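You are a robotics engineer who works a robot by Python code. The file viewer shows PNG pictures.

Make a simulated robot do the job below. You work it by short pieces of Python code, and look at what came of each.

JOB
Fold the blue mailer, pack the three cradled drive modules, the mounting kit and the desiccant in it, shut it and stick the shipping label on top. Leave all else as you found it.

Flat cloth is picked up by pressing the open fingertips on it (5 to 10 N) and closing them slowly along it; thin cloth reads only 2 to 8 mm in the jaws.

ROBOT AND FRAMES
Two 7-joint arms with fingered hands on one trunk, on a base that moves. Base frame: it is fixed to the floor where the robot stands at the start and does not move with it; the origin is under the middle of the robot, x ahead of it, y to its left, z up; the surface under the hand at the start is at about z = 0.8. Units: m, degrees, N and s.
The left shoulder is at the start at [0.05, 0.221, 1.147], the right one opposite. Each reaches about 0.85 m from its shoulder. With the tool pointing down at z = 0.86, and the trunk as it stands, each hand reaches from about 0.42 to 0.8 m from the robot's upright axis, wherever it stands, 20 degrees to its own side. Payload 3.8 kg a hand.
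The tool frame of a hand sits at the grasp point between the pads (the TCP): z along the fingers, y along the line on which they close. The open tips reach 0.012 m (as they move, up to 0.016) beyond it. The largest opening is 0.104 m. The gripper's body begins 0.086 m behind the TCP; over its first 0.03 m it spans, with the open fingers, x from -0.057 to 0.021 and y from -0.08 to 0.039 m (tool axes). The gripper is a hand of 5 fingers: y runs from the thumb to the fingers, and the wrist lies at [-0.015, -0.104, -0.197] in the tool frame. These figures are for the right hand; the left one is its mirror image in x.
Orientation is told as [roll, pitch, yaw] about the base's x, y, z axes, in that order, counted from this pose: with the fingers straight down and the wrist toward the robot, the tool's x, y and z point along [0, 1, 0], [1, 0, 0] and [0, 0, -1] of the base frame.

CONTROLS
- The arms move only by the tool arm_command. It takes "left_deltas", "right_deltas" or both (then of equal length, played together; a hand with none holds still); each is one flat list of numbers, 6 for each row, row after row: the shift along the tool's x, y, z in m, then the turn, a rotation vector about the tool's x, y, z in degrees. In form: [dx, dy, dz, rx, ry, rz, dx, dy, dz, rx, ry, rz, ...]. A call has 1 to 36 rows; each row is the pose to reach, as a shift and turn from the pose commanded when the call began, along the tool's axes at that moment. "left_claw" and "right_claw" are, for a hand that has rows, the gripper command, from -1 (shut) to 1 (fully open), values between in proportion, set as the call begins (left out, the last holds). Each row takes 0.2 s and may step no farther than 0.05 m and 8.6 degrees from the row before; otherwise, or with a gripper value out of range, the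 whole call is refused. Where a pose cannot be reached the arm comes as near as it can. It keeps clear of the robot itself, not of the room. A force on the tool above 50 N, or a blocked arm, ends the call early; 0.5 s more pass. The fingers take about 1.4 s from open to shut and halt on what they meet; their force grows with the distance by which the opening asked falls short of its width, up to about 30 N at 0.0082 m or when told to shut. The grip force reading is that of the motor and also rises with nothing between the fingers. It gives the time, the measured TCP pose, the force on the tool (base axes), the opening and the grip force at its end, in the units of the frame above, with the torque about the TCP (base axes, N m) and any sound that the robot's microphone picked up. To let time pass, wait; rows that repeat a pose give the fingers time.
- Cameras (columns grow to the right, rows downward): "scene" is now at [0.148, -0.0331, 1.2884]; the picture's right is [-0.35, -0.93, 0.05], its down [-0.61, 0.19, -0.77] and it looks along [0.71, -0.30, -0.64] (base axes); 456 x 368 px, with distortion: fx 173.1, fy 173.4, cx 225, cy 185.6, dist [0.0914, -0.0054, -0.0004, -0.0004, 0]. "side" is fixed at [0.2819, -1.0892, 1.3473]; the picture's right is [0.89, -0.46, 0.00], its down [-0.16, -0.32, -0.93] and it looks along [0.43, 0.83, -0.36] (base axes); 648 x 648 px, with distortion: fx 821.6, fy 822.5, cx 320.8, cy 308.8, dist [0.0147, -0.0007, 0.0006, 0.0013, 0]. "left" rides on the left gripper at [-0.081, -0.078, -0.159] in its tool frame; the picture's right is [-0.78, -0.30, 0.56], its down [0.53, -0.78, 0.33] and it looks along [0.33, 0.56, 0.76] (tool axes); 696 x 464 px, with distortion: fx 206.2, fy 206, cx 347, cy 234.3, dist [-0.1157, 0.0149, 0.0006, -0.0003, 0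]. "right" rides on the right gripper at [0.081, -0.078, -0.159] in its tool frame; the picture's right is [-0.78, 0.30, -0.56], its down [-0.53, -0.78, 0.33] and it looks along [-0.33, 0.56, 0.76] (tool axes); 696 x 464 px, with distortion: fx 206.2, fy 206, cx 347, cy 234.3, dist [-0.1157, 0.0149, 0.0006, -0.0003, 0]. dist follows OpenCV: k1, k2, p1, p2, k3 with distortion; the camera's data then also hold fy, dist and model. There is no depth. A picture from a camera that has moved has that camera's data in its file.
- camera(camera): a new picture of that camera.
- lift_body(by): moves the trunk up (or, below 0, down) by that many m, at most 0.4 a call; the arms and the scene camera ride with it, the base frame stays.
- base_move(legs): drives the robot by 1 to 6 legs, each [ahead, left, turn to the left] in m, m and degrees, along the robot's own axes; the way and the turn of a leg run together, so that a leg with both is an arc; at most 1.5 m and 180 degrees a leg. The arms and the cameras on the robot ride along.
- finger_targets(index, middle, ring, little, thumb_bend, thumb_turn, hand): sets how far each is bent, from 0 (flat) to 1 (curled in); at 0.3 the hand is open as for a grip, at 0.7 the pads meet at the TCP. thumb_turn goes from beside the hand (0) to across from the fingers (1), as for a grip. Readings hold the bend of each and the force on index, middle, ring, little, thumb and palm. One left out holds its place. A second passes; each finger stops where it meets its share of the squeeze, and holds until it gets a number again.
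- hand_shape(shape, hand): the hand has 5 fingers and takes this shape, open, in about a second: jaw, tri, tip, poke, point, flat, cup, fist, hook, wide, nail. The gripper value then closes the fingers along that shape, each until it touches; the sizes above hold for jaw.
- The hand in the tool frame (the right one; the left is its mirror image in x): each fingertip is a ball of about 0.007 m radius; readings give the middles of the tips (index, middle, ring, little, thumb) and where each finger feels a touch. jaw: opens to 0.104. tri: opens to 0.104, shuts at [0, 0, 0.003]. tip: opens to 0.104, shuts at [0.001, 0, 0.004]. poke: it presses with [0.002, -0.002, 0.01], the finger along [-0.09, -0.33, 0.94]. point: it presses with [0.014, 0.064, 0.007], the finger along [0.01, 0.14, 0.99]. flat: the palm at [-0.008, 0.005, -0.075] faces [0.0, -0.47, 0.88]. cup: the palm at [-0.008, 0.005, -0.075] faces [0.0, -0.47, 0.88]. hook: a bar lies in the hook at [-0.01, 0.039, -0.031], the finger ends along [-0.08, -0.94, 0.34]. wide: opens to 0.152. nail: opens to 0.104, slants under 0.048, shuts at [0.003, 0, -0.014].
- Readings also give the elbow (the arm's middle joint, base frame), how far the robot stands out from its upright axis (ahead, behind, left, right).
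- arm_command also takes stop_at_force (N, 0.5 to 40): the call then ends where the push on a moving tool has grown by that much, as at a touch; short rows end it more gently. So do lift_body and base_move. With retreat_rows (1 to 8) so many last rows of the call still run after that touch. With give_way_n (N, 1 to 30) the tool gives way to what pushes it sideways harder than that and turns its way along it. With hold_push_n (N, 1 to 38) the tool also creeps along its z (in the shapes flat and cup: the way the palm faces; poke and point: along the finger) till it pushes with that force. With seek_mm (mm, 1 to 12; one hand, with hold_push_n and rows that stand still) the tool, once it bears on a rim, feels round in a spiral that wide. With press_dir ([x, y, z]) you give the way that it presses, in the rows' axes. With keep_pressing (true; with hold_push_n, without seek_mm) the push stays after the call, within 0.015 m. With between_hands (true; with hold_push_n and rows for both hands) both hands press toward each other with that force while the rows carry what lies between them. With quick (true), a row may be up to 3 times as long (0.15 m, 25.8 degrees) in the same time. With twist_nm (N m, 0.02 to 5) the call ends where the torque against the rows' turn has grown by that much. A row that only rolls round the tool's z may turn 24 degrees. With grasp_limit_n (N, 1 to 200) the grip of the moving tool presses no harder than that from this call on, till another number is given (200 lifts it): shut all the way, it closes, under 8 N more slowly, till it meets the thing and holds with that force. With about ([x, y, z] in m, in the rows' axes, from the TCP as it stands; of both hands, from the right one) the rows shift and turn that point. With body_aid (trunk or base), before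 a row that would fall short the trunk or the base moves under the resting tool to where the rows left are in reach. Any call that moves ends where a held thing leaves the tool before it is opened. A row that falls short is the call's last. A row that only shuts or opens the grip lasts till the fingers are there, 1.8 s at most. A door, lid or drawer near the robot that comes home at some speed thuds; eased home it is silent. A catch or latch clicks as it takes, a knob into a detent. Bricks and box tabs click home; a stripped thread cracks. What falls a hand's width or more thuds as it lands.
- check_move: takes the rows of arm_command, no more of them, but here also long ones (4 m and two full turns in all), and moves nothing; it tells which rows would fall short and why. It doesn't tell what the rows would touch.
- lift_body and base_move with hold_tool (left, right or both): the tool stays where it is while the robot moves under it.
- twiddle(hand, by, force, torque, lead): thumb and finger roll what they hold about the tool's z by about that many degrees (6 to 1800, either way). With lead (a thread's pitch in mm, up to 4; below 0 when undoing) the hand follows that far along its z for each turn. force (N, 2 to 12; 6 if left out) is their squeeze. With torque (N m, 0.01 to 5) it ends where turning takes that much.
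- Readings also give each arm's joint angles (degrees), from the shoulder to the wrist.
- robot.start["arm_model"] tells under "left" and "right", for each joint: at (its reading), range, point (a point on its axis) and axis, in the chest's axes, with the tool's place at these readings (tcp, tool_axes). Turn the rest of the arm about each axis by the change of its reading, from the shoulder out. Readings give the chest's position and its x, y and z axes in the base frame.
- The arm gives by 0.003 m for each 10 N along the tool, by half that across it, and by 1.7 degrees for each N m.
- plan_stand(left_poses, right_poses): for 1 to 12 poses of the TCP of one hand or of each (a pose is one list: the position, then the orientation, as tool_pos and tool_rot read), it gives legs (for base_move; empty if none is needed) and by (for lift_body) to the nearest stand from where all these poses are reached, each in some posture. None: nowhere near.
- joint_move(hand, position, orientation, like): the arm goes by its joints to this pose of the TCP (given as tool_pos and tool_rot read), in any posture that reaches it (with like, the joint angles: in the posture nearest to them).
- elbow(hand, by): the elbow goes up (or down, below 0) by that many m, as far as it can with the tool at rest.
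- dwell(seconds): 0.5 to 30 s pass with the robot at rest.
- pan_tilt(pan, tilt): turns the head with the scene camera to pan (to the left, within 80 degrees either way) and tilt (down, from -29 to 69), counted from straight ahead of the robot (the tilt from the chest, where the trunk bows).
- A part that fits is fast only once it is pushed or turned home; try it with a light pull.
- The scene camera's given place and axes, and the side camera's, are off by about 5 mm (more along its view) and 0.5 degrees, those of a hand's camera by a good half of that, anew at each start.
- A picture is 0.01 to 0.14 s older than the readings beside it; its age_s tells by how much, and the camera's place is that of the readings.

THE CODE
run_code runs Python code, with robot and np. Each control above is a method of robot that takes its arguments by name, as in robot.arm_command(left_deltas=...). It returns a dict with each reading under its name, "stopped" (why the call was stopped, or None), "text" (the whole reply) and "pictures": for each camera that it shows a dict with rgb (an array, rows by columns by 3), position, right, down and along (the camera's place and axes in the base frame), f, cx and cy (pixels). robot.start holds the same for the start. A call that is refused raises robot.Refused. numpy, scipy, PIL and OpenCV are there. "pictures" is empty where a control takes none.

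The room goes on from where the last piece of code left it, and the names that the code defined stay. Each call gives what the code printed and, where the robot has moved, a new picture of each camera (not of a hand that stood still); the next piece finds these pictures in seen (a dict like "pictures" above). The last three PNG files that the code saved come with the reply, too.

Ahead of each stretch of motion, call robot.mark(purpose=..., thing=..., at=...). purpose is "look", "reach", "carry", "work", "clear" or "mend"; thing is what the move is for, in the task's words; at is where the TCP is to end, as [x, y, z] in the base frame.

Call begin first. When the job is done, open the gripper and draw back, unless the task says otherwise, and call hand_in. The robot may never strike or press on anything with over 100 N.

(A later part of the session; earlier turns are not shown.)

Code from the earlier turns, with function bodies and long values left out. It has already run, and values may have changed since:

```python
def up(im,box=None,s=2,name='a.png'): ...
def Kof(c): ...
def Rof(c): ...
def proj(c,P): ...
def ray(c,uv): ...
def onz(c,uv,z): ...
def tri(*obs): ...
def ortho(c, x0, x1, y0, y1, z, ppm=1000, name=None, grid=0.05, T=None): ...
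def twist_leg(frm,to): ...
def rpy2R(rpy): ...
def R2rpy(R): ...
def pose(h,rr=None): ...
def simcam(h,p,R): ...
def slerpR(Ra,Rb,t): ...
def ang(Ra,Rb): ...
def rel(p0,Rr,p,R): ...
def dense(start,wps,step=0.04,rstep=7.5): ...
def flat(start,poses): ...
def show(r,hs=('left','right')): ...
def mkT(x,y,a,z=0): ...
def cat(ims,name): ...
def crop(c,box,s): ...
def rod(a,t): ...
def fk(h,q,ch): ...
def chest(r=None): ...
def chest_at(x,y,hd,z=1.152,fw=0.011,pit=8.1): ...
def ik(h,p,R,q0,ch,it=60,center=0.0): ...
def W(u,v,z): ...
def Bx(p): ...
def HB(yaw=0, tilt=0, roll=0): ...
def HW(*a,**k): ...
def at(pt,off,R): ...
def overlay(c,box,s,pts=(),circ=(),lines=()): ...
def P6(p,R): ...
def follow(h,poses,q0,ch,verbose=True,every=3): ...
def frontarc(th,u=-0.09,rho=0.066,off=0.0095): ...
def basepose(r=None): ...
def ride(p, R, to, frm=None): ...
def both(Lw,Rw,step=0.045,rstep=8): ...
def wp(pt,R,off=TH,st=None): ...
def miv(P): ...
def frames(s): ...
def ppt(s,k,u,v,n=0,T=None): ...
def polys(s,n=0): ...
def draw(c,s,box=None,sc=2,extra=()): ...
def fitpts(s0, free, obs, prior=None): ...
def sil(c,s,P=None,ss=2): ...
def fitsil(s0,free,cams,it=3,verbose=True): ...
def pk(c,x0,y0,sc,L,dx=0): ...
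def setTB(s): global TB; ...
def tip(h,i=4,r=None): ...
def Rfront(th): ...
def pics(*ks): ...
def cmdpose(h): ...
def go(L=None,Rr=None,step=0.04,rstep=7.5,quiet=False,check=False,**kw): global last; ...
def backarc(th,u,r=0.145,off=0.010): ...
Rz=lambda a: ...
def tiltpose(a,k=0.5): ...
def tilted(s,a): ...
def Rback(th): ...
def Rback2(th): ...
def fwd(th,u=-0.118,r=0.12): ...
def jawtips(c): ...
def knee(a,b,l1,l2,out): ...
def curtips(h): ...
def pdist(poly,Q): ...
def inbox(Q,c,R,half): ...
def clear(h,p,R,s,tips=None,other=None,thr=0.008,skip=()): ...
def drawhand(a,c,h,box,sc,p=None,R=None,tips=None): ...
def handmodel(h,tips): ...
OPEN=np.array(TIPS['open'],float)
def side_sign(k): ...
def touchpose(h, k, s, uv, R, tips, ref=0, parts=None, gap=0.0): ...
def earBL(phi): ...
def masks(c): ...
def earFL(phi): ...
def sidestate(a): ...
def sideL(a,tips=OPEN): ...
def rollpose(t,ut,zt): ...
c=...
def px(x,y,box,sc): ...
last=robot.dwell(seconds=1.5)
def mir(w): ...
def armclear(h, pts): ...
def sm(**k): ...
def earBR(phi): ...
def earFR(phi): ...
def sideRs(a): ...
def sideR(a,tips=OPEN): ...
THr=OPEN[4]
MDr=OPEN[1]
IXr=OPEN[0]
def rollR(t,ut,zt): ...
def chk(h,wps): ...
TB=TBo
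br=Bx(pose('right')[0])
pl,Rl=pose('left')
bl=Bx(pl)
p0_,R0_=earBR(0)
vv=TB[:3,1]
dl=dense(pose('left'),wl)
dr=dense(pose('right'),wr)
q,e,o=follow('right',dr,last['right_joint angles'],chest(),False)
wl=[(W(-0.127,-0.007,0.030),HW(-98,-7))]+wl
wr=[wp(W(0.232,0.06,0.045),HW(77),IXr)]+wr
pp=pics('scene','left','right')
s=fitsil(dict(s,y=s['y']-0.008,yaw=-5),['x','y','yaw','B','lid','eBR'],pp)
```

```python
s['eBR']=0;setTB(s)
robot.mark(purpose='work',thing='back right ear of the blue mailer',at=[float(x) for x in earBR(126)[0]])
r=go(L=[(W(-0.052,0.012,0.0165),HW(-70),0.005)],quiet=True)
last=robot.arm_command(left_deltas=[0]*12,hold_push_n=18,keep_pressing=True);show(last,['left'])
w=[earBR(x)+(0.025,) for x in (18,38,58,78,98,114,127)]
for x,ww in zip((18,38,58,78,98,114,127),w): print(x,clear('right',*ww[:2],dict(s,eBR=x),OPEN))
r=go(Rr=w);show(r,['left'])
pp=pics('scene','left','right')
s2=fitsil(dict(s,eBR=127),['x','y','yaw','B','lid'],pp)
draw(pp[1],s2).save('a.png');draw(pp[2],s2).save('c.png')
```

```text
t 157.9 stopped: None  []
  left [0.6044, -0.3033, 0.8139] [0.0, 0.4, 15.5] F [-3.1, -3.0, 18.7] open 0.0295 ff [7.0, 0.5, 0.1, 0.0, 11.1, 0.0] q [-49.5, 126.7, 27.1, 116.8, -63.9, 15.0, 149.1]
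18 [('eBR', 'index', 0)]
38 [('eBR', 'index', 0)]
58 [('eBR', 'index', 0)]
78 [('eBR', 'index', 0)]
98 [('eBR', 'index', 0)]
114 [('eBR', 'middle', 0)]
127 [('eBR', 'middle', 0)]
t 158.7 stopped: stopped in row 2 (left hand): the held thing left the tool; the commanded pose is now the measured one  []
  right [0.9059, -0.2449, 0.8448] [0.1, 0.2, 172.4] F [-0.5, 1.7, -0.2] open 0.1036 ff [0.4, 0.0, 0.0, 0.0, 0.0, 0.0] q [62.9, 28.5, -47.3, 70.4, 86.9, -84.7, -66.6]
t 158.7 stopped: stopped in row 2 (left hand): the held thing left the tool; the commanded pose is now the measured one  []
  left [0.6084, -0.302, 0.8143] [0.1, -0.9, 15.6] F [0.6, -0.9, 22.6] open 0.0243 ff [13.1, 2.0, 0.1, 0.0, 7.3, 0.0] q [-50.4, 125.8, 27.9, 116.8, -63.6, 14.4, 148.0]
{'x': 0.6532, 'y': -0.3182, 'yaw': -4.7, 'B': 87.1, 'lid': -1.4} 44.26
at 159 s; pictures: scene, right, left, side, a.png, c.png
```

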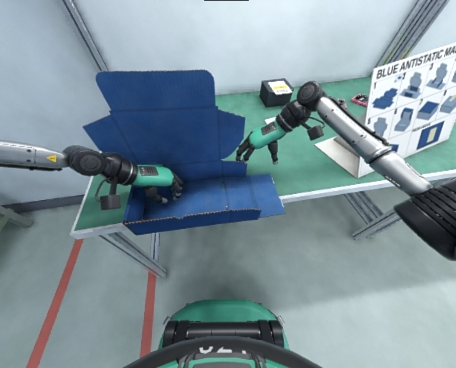

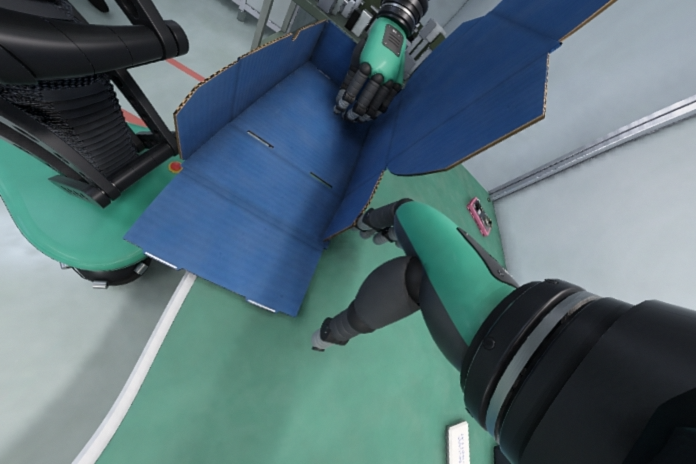

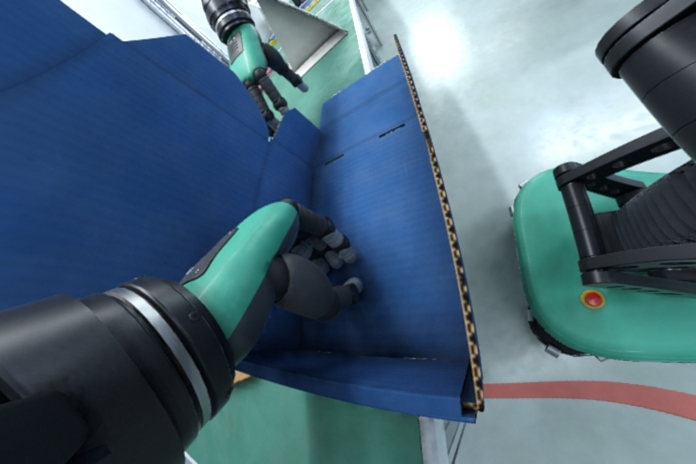

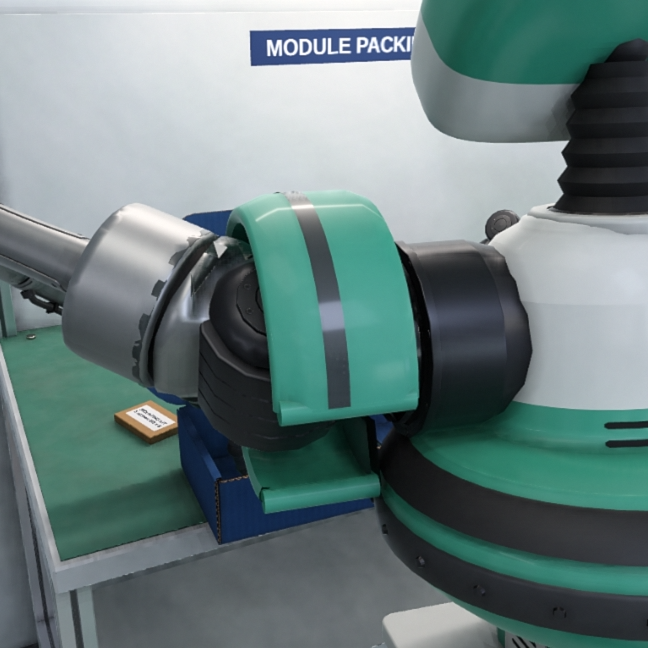

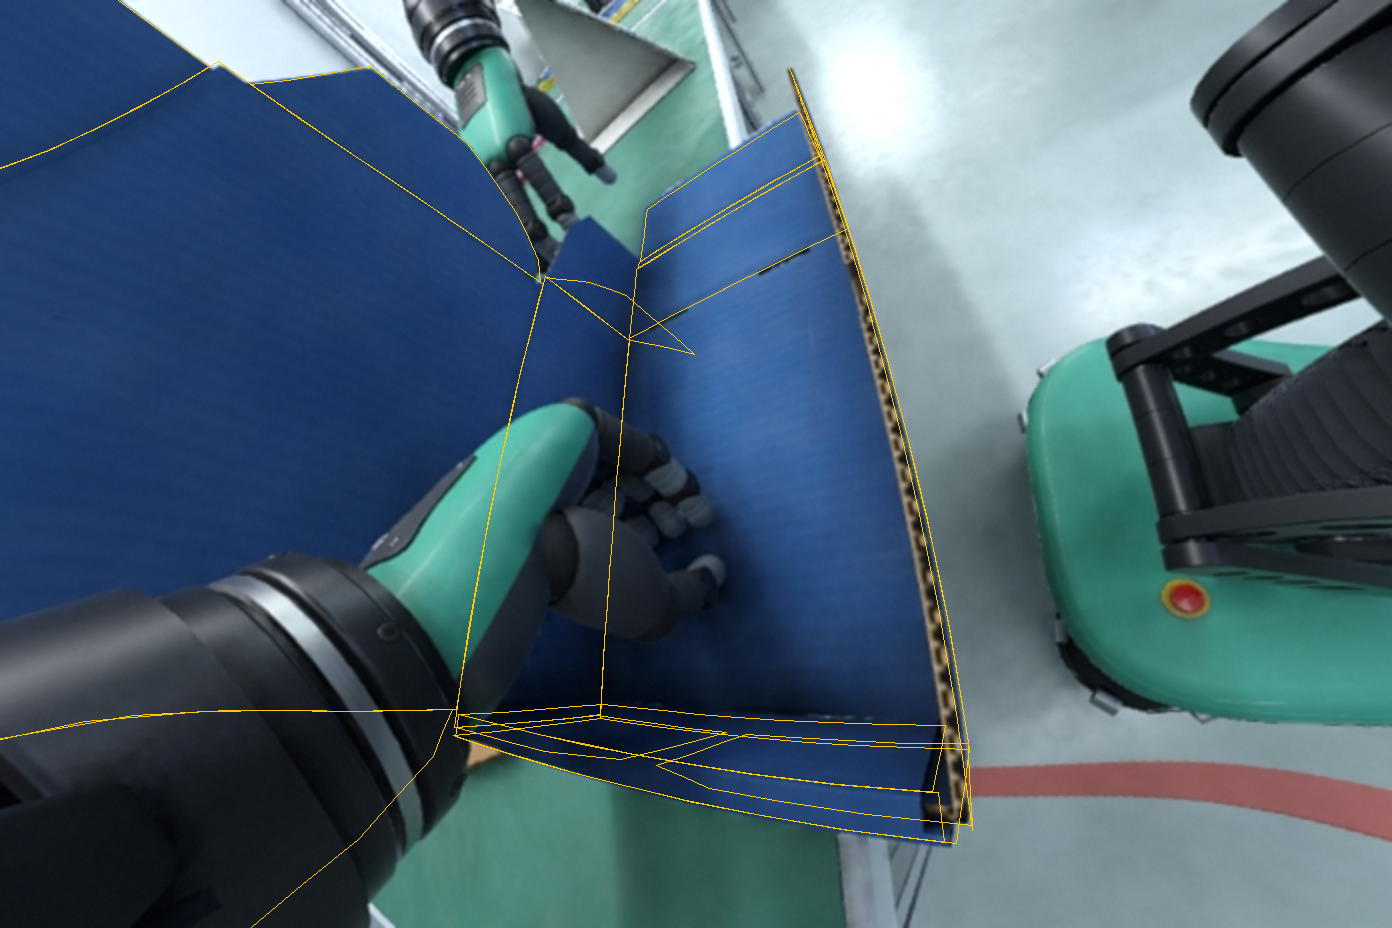

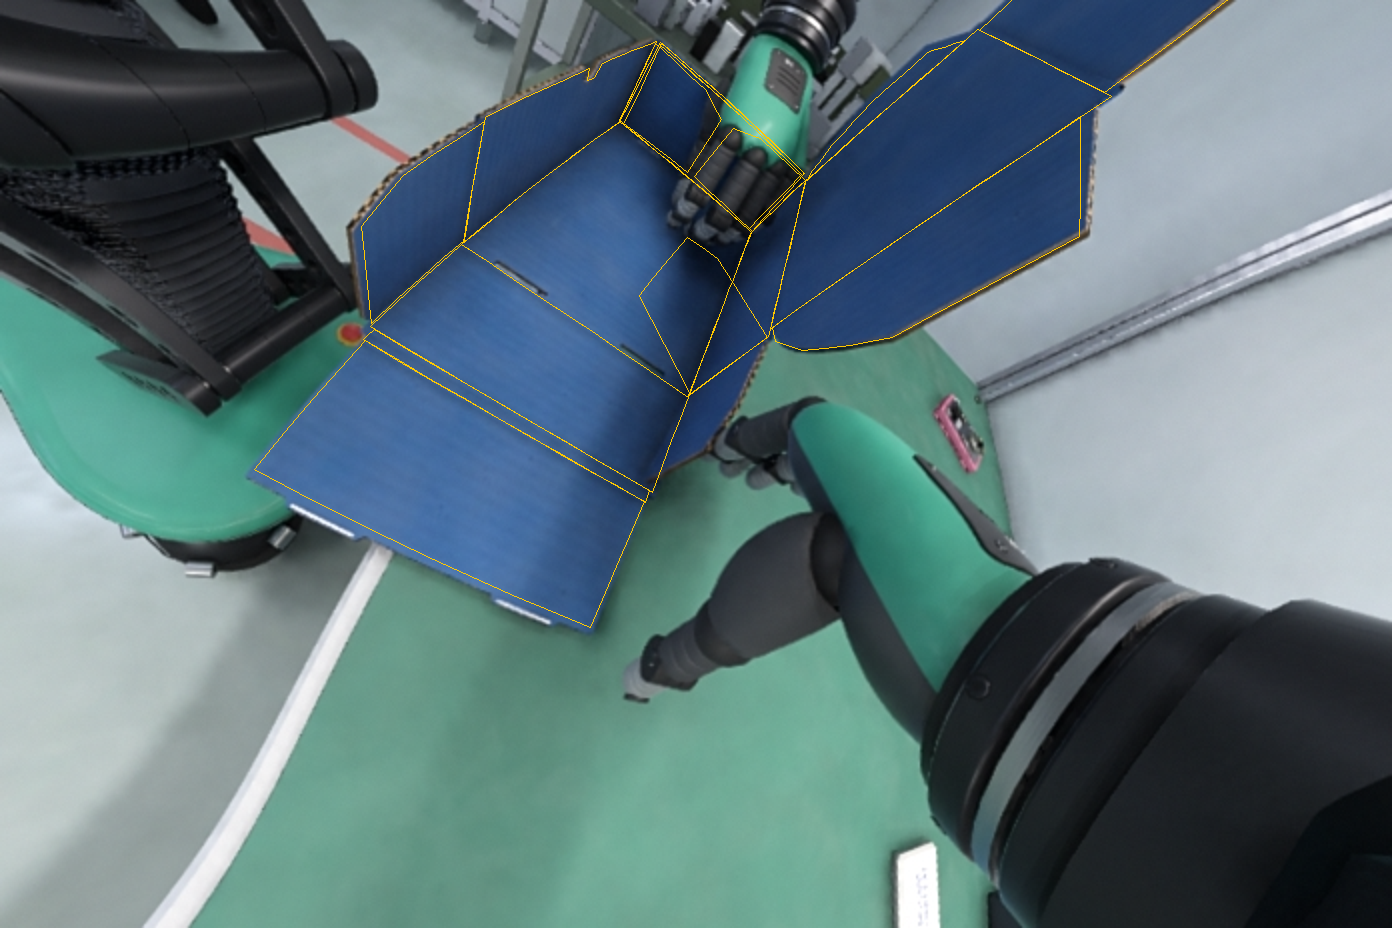

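```python
print(last.get('left_still pressing with'))
r=go(Rr=w);show(r,['left']);print(last.get('left_still pressing with'))
pp=pics('scene','left','right')
s2=fitsil(dict(s,eBR=127),['x','y','yaw','B','lid'],pp)
draw(pp[1],s2).save('a.png');draw(pp[2],s2).save('c.png')
```

```text
18
t 161.9 stopped: None  []
  right [0.797, -0.3354, 0.8472] [-0.1, -0.3, 138.2] F [0.7, -0.9, 0.9] open 0.1012 ff [0.1, 1.2, 0.1, 0.0, 0.1, 0.0] q [45.9, 37.2, -49.3, 115.5, 56.4, -70.6, -3.1]
t 161.9 stopped: None  []
  left [0.6042, -0.3035, 0.8152] [0.1, 0.4, 15.5] F [-2.1, -0.6, 18.8] open 0.0246 ff [0.2, 0.1, 0.0, 0.0, 19.0, 0.0] q [-49.1, 126.9, 26.8, 116.8, -63.8, 15.0, 149.2]
18
{'x': 0.6536, 'y': -0.3175, 'yaw': -5.3, 'B': 87.1, 'lid': -2.1} 38.36
at 162 s; pictures: scene, right, side, a.png, c.png
```

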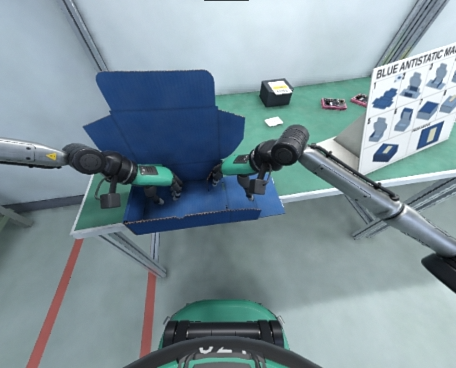

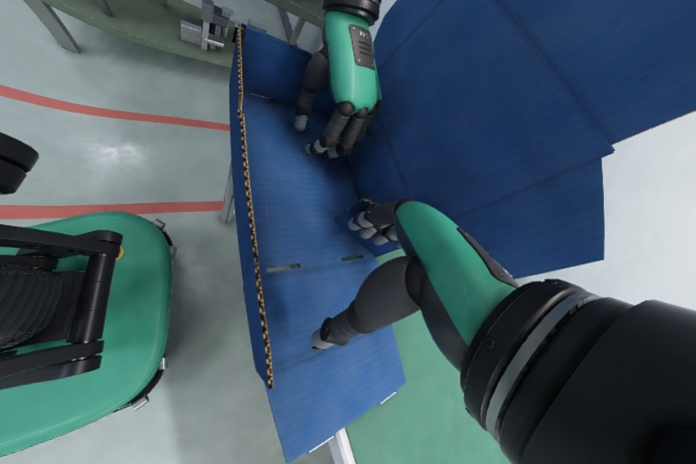

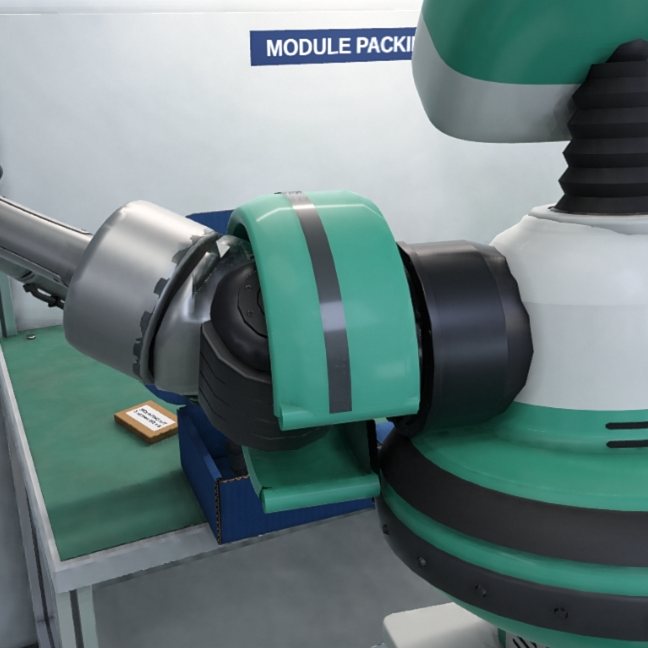

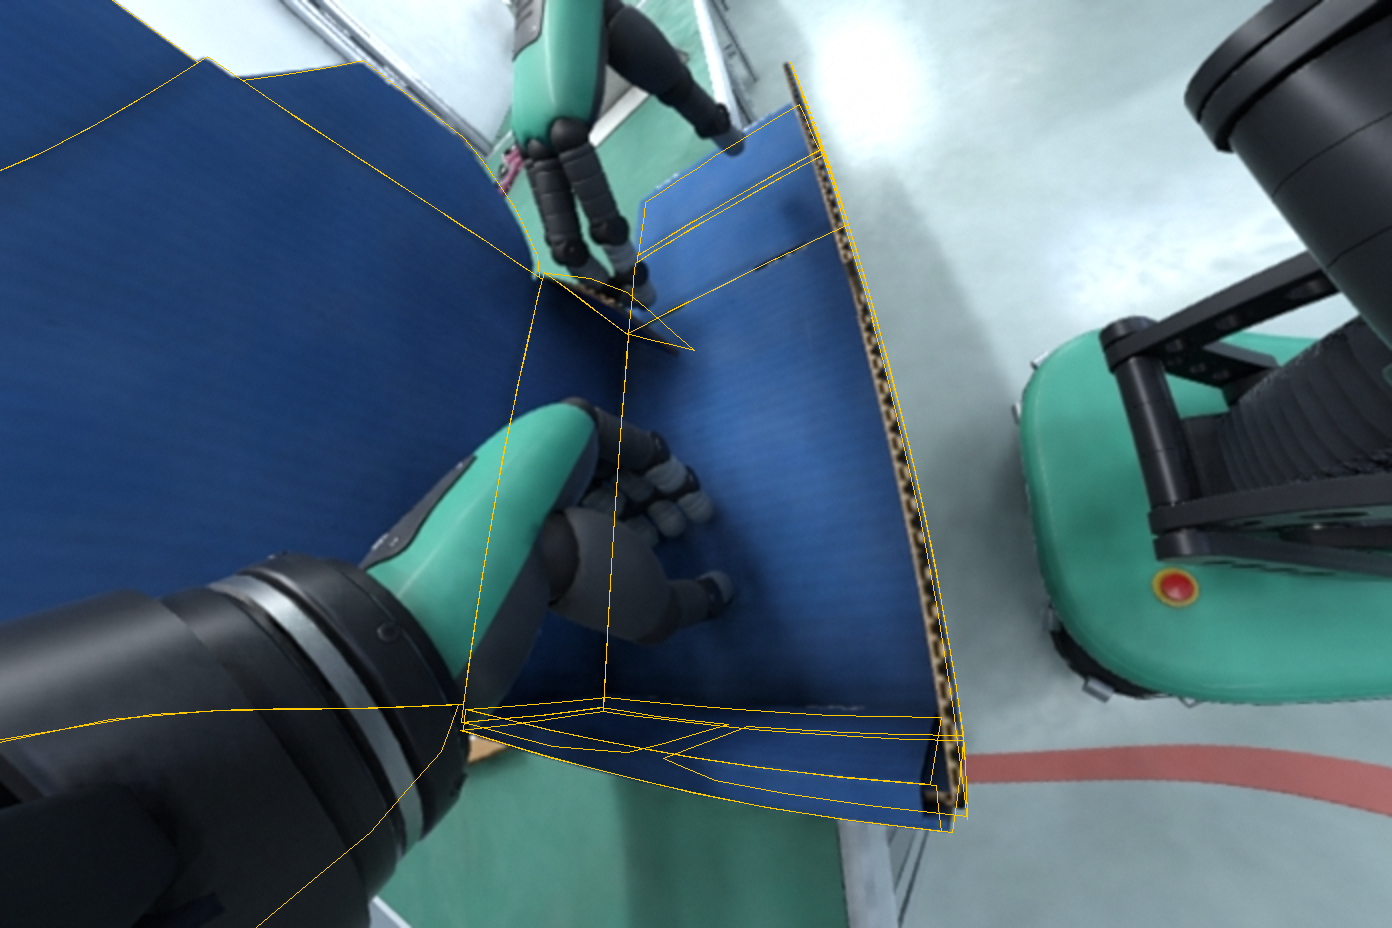

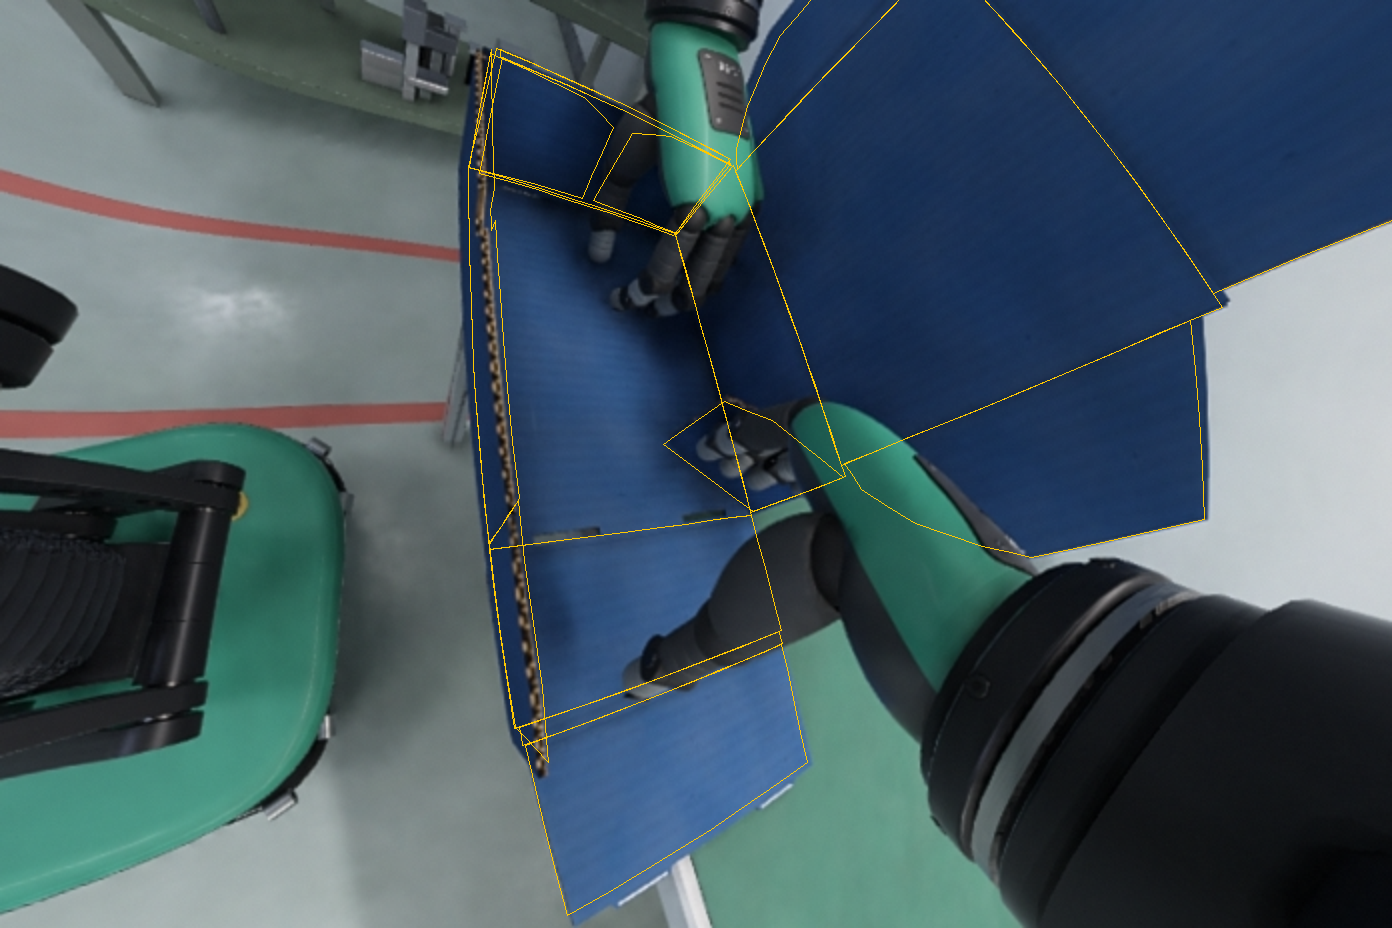

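```python
s=dict(s2,eBR=85,y=-0.3185,yaw=-5.0,F=87.5);setTB(s)
w1=[earBR(105)+(0.03,),wp(W(0.255,-0.035,0.036),HW(62,10),THr),wp(W(0.268,-0.085,0.032),HW(60,26),THr),wp(W(0.245,-0.116,0.03),HW(58,42),THr)]+[earFR(x)+(0.025,) for x in (-14,0)]
d=dense(pose('right'),w1);print(len(d))
for p,R in d: print(Bx(p+R@THr),Bx(p+R@IXr),clear('right',p,R,s,OPEN))
w2=[earFR(x)+(0.025,) for x in (22,45,68,90,110,129)]
for x,ww in zip((22,45,68,90,110,129),w2): print(x,Bx(ww[0]+ww[1]@THr),clear('right',*ww[:2],dict(s,eFR=x),OPEN))
go(Rr=w1+w2,check=True)
```

```text
13
[ 0.2215 -0.0343  0.0459] [0.1166 0.018  0.0449] [('eBR', 'ring', -6)]
[ 0.2384 -0.0347  0.0409] [0.1332 0.016  0.0501] [('eBR', 'index', -6)]
[ 0.255 -0.035  0.036] [0.1503 0.0139 0.0553] []
[ 0.2598 -0.0519  0.0345] [ 0.1576 -0.003   0.0645] []
[ 0.2641 -0.0686  0.0332] [ 0.1654 -0.0201  0.0735] []
[ 0.268 -0.085  0.032] [ 0.1736 -0.0374  0.0824] []
[ 0.2607 -0.0956  0.031 ] [ 0.1712 -0.0496  0.091 ] []
[ 0.253  -0.1059  0.0304] [ 0.1692 -0.062   0.0994] []
[ 0.245 -0.116  0.03 ] [ 0.1675 -0.0747  0.1075] []
[ 0.2246 -0.1139  0.0288] [ 0.1471 -0.0725  0.1063] []
[ 0.2042 -0.1117  0.0276] [ 0.1267 -0.0704  0.1052] []
[ 0.1838 -0.1096  0.0264] [ 0.1063 -0.0682  0.104 ] []
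[ 0.188  -0.0946  0.0271] [ 0.1105 -0.0533  0.1046] [('eFR', 'thumb', 0)]
22 [ 0.187  -0.0704  0.0281] [('eFR', 'thumb', 0)]
45 [ 0.1763 -0.0473  0.0291] [('eFR', 'thumb', 0)]
68 [ 0.1574 -0.0303  0.0299] [('eFR', 'thumb', 0)]
90 [ 0.1345 -0.0222  0.0302] [('eFR', 'thumb', 0)]
110 [ 0.1119 -0.0229  0.0302] [('eFR', 'thumb', 0)]
129 [ 0.0927 -0.0302  0.0299] [('eFR', 'thumb', 0), ('other:palm', 'index', 21)]
CHECK 21 rows: every row is in reach
right fingertips at the last pose, as now bent (base frame): [[0.669, -0.308, 0.909], [0.678, -0.294, 0.908], [0.69, -0.283, 0.91], [0.711, -0.279, 0.923], [0.743, -0.357, 0.831]]
at 162 s; pictures: scene, side
```

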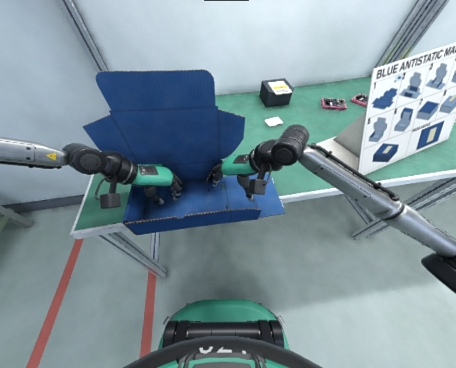

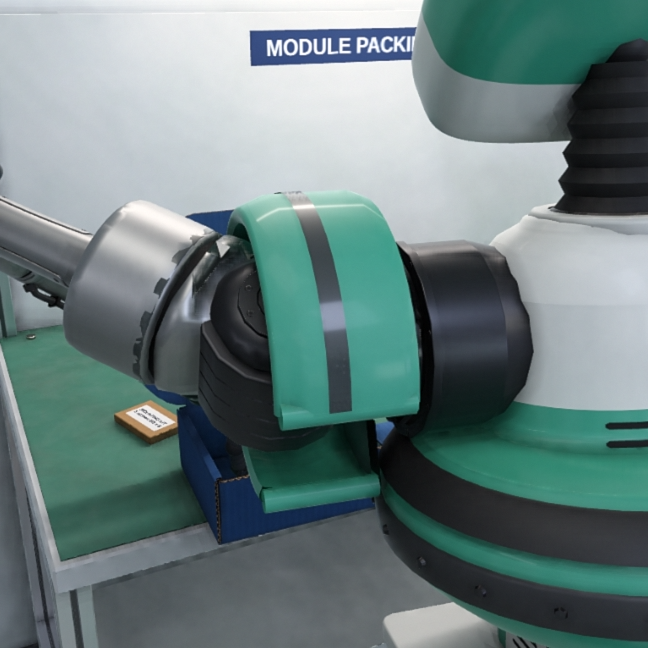

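```python
robot.mark(purpose='work',thing='front right ear of the blue mailer',at=[float(x) for x in w2[-1][0]])
w1=[earBR(105)+(0.03,),wp(W(0.255,-0.035,0.036),HW(62,10),THr),wp(W(0.262,-0.085,0.032),HW(60,26),THr),wp(W(0.235,-0.114,0.03),HW(58,40),THr)]+[earFR(x)+(0.028,) for x in (-14,0)]
r=go(Rr=w1+w2);show(r,['left']);print(last.get('right_touch'))
pp=pics('scene','left','right')
s2=fitsil(dict(s,eFR=129),['x','y','yaw','B','lid'],pp)
draw(pp[1],s2,(150,0,500,250),4).save('a.png');draw(pp[2],s2).save('c.png')
```

```text
t 166.2 stopped: None  []
  right [0.7092, -0.3329, 0.87] [0.1, -41.6, 142.8] F [1.1, -0.1, -1.4] open 0.1014 ff [0.0, 0.1, 0.0, 0.1, 1.1, 0.1] q [26.5, 38.9, -46.7, 117.7, 71.3, -23.5, -31.3]
t 166.2 stopped: None  []
  left [0.6052, -0.3027, 0.8159] [0.0, -0.3, 15.4] F [-2.7, -1.8, 19.0] open 0.0246 ff [8.4, 0.6, 0.1, 0.0, 9.2, 0.1] q [-49.7, 126.1, 27.4, 116.8, -63.5, 15.0, 148.2]
[None, None, None, None, [0.0048, -0.057, 0.0028]]
{'x': 0.6525, 'y': -0.3185, 'yaw': -4.7, 'B': 86.8, 'lid': -0.2} 57.7
at 166 s; pictures: scene, right, side, a.png, c.png
```

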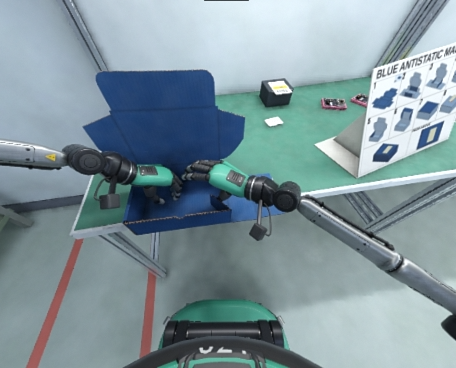

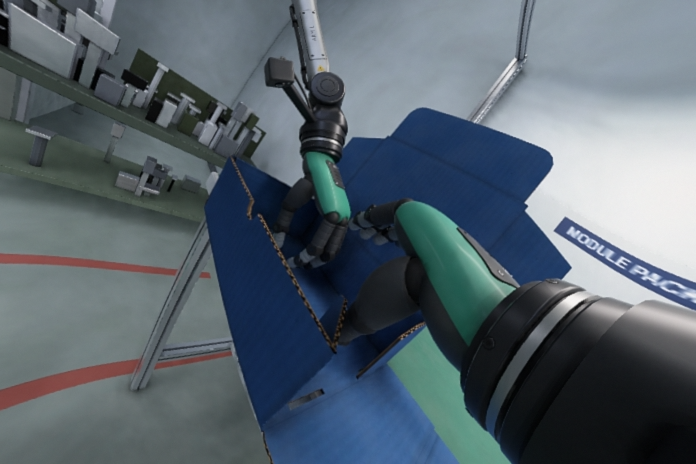

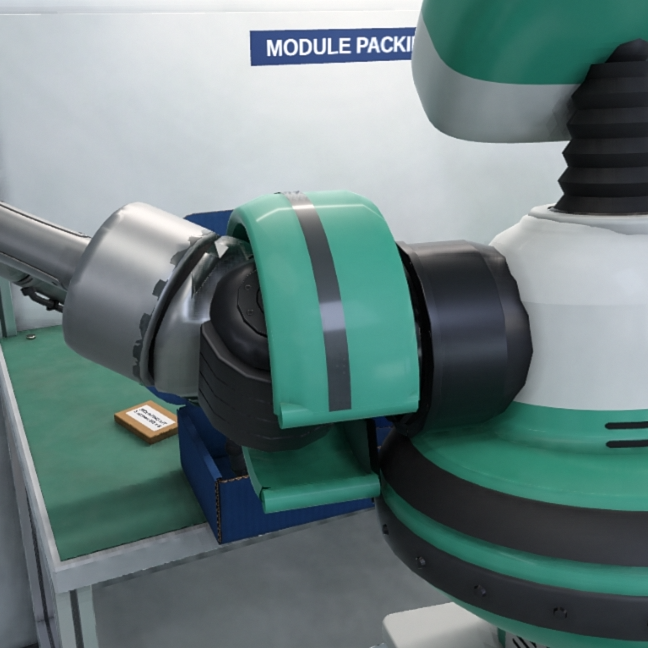

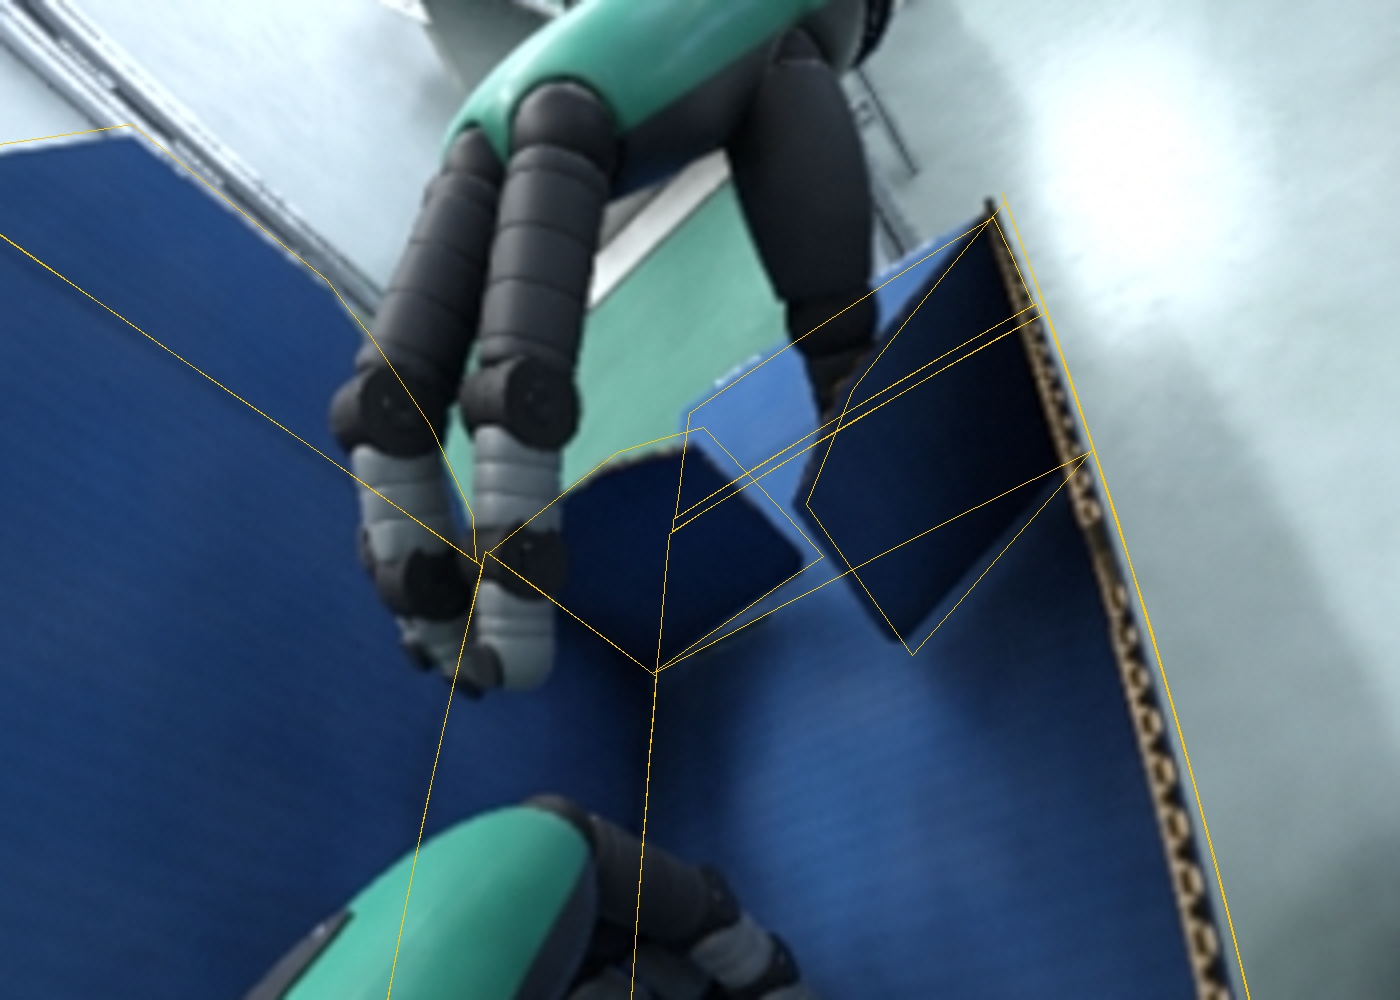

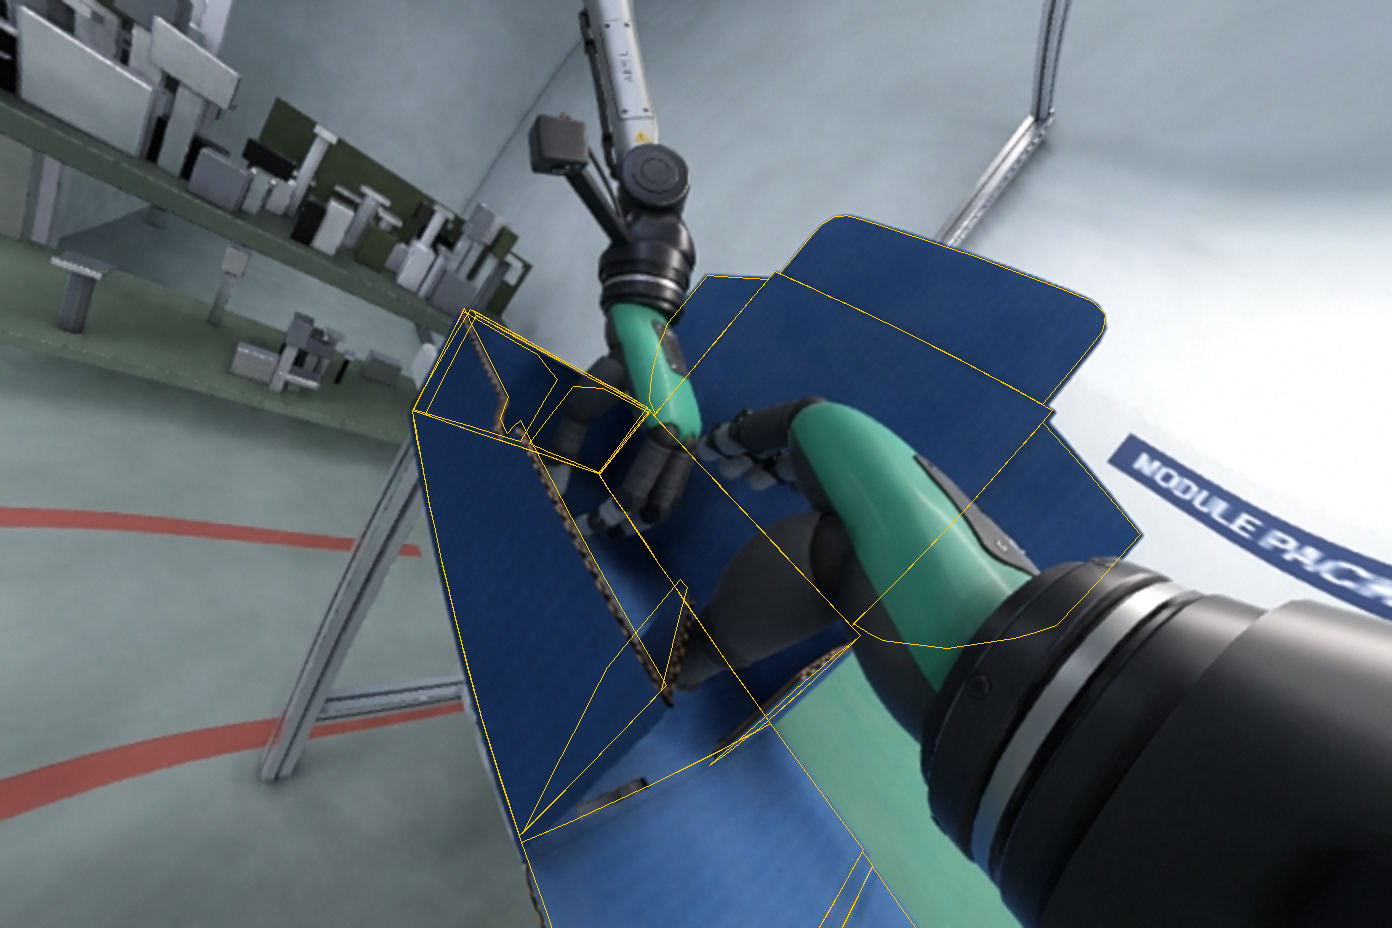

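```python
s.update(eBR=88,eFR=84,x=0.653,y=-0.3185,yaw=-4.8,lid=-1);setTB(s)
Ru=HW(12,69)
w=[earFR(x)+(0.028,) for x in (108,85)]+[wp(W(0.20,-0.06,0.03),HW(52,46),THr),wp(W(0.225,-0.085,0.075),HW(35,56),MDr),wp(W(0.25,-0.108,0.012),Ru,MDr),wp(W(0.252,-0.097,-0.022),Ru,MDr),wp(W(0.252,-0.068,-0.023),Ru,MDr,0.02)]
d=dense(pose('right'),w);print(len(d))
for p,R in d: print(Bx(p+R@MDr),Bx(p+R@THr),clear('right',p,R,s,OPEN))
for a in (-3,2,8,14,22,33,45,58):
    p,R=sideR(a);print(a,Bx(p+R@MDr),Bx(p+R@THr),clear('right',p,R,dict(s,**sideRs(max(a,0))),OPEN))
go(Rr=w,check=True)
```

```text
14
[0.0449 0.0342 0.1077] [ 0.1146 -0.0223  0.0302] [('eFR', 'thumb', -10)]
[0.0703 0.0332 0.1076] [ 0.14   -0.0233  0.0302] [('eFR', 'thumb', -1)]
[0.1056 0.0167 0.1106] [ 0.17   -0.0417  0.0301] []
[0.141  0.     0.1135] [ 0.2  -0.06  0.03] []
[ 0.1689 -0.0277  0.1009] [ 0.2184 -0.0894  0.0126] [('pR', 'thumb', 5), ('iR', 'thumb', 5)]
[ 0.1969 -0.056   0.088 ] [ 0.2366 -0.1183 -0.0046] []
[ 0.225 -0.085  0.075] [ 0.2548 -0.1467 -0.0217] []
[ 0.2315 -0.0899  0.0596] [ 0.253  -0.1491 -0.0409] []
[ 0.2379 -0.0954  0.0439] [ 0.2513 -0.151  -0.0599] []
[ 0.2441 -0.1015  0.0281] [ 0.2498 -0.1524 -0.0788] []
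[ 0.25  -0.108  0.012] [ 0.2484 -0.1535 -0.0974] []
[ 0.252 -0.097 -0.022] [ 0.2504 -0.1425 -0.1314] []
[ 0.252  -0.0825 -0.0225] [ 0.2504 -0.128  -0.1319] []
[ 0.252 -0.068 -0.023] [ 0.2504 -0.1135 -0.1324] [('iR', 'middle', 7)]
-3 [ 0.2509 -0.064  -0.023 ] [ 0.2474 -0.1075 -0.1332] [('iR', 'middle', 5)]
2 [ 0.2531 -0.064  -0.0133] [ 0.2496 -0.1075 -0.1235] [('iR', 'middle', 0)]
8 [ 0.2559 -0.064  -0.0046] [ 0.2524 -0.1075 -0.1148] [('iR', 'middle', 0)]
14 [ 0.2581 -0.0622  0.0042] [ 0.2546 -0.1057 -0.106 ] [('iR', 'middle', 0)]
22 [ 0.2609 -0.055   0.0136] [ 0.262  -0.1015 -0.0954] [('iR', 'middle', 0)]
33 [ 0.2611 -0.0489  0.0333] [ 0.2703 -0.0991 -0.0737] [('iR', 'index', 0)]
45 [ 0.2521 -0.0431  0.0641] [ 0.2736 -0.0947 -0.0404] [('iR', 'index', 0)]
58 [ 0.2368 -0.0382  0.0931] [ 0.2724 -0.0877 -0.0085] [('iR', 'index', 0)]
CHECK 14 rows: every row is in reach
right fingertips at the last pose, as now bent (base frame): [[0.881, -0.41, 0.779], [0.898, -0.406, 0.778], [0.914, -0.408, 0.779], [0.932, -0.424, 0.784], [0.894, -0.451, 0.668]]
at 166 s; pictures: scene, side
```

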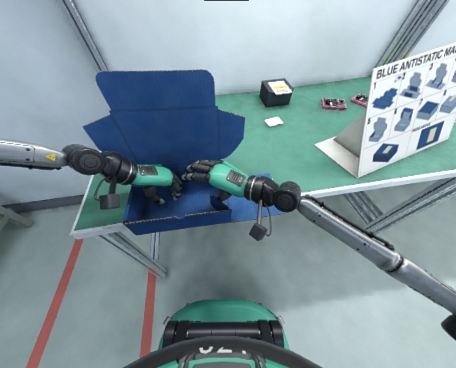

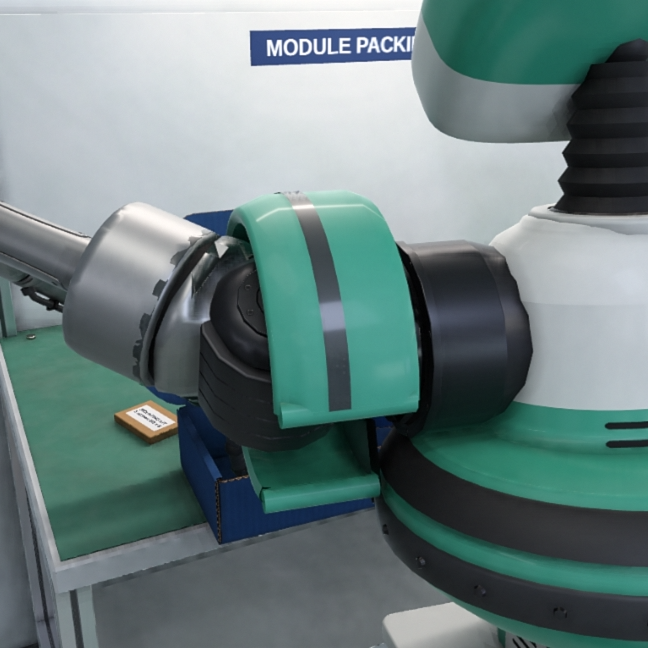

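```python
w=[earFR(x)+(0.028,) for x in (108,85)]+[wp(W(0.21,-0.078,0.032),HW(52,46),THr,0.045),wp(W(0.228,-0.085,0.075),HW(35,56),MDr,0.045),wp(W(0.25,-0.108,0.012),Ru,MDr),wp(W(0.252,-0.097,-0.022),Ru,MDr),wp(W(0.252,-0.066,-0.023),Ru,MDr,0.02)]
print([(Bx(p+R@THr),c) for p,R in dense(pose('right'),w) if (c:=clear('right',p,R,s,OPEN))])
robot.mark(purpose='reach',thing='right side wall of the blue mailer',at=[float(x) for x in w[-1][0]])
r=go(Rr=w);show(r,['left'])
pp=pics('scene','left','right')
s2=fitsil(s,['x','y','yaw','B','lid','eFR','eBR'],pp)
draw(pp[1],s2,(150,0,500,250),4).save('a.png');draw(pp[2],s2).save('c.png')
```

```text
[(array([ 0.1146, -0.0223,  0.0302]), [('eFR', 'thumb', -10)]), (array([ 0.14  , -0.0233,  0.0302]), [('eFR', 'thumb', -1)]), (array([ 0.2504, -0.1115, -0.1324]), [('iR', 'middle', 6)])]
t 169.7 stopped: None  []
  right [0.8902, -0.4305, 0.7248] [1.0, -69.2, 96.2] F [0.7, -0.1, 0.1] open 0.1013 ff [0.0, 0.0, 0.0, 0.0, 0.1, 0.0] q [-27.6, -2.6, 2.9, 95.2, 150.8, -52.0, -154.1]
t 169.7 stopped: None  []
  left [0.6065, -0.3029, 0.8151] [0.1, -0.2, 15.6] F [-1.2, 0.4, 17.1] open 0.0247 ff [4.9, 0.0, 0.0, 0.0, 12.3, 0.0] q [-49.5, 126.3, 27.2, 116.9, -63.5, 14.7, 148.6]
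{'x': 0.6526, 'y': -0.3178, 'yaw': -4.5, 'B': 87.1, 'lid': -1.0, 'eFR': 83.6, 'eBR': 91.0} 30.32
at 170 s; pictures: scene, right, side, a.png, c.png
```

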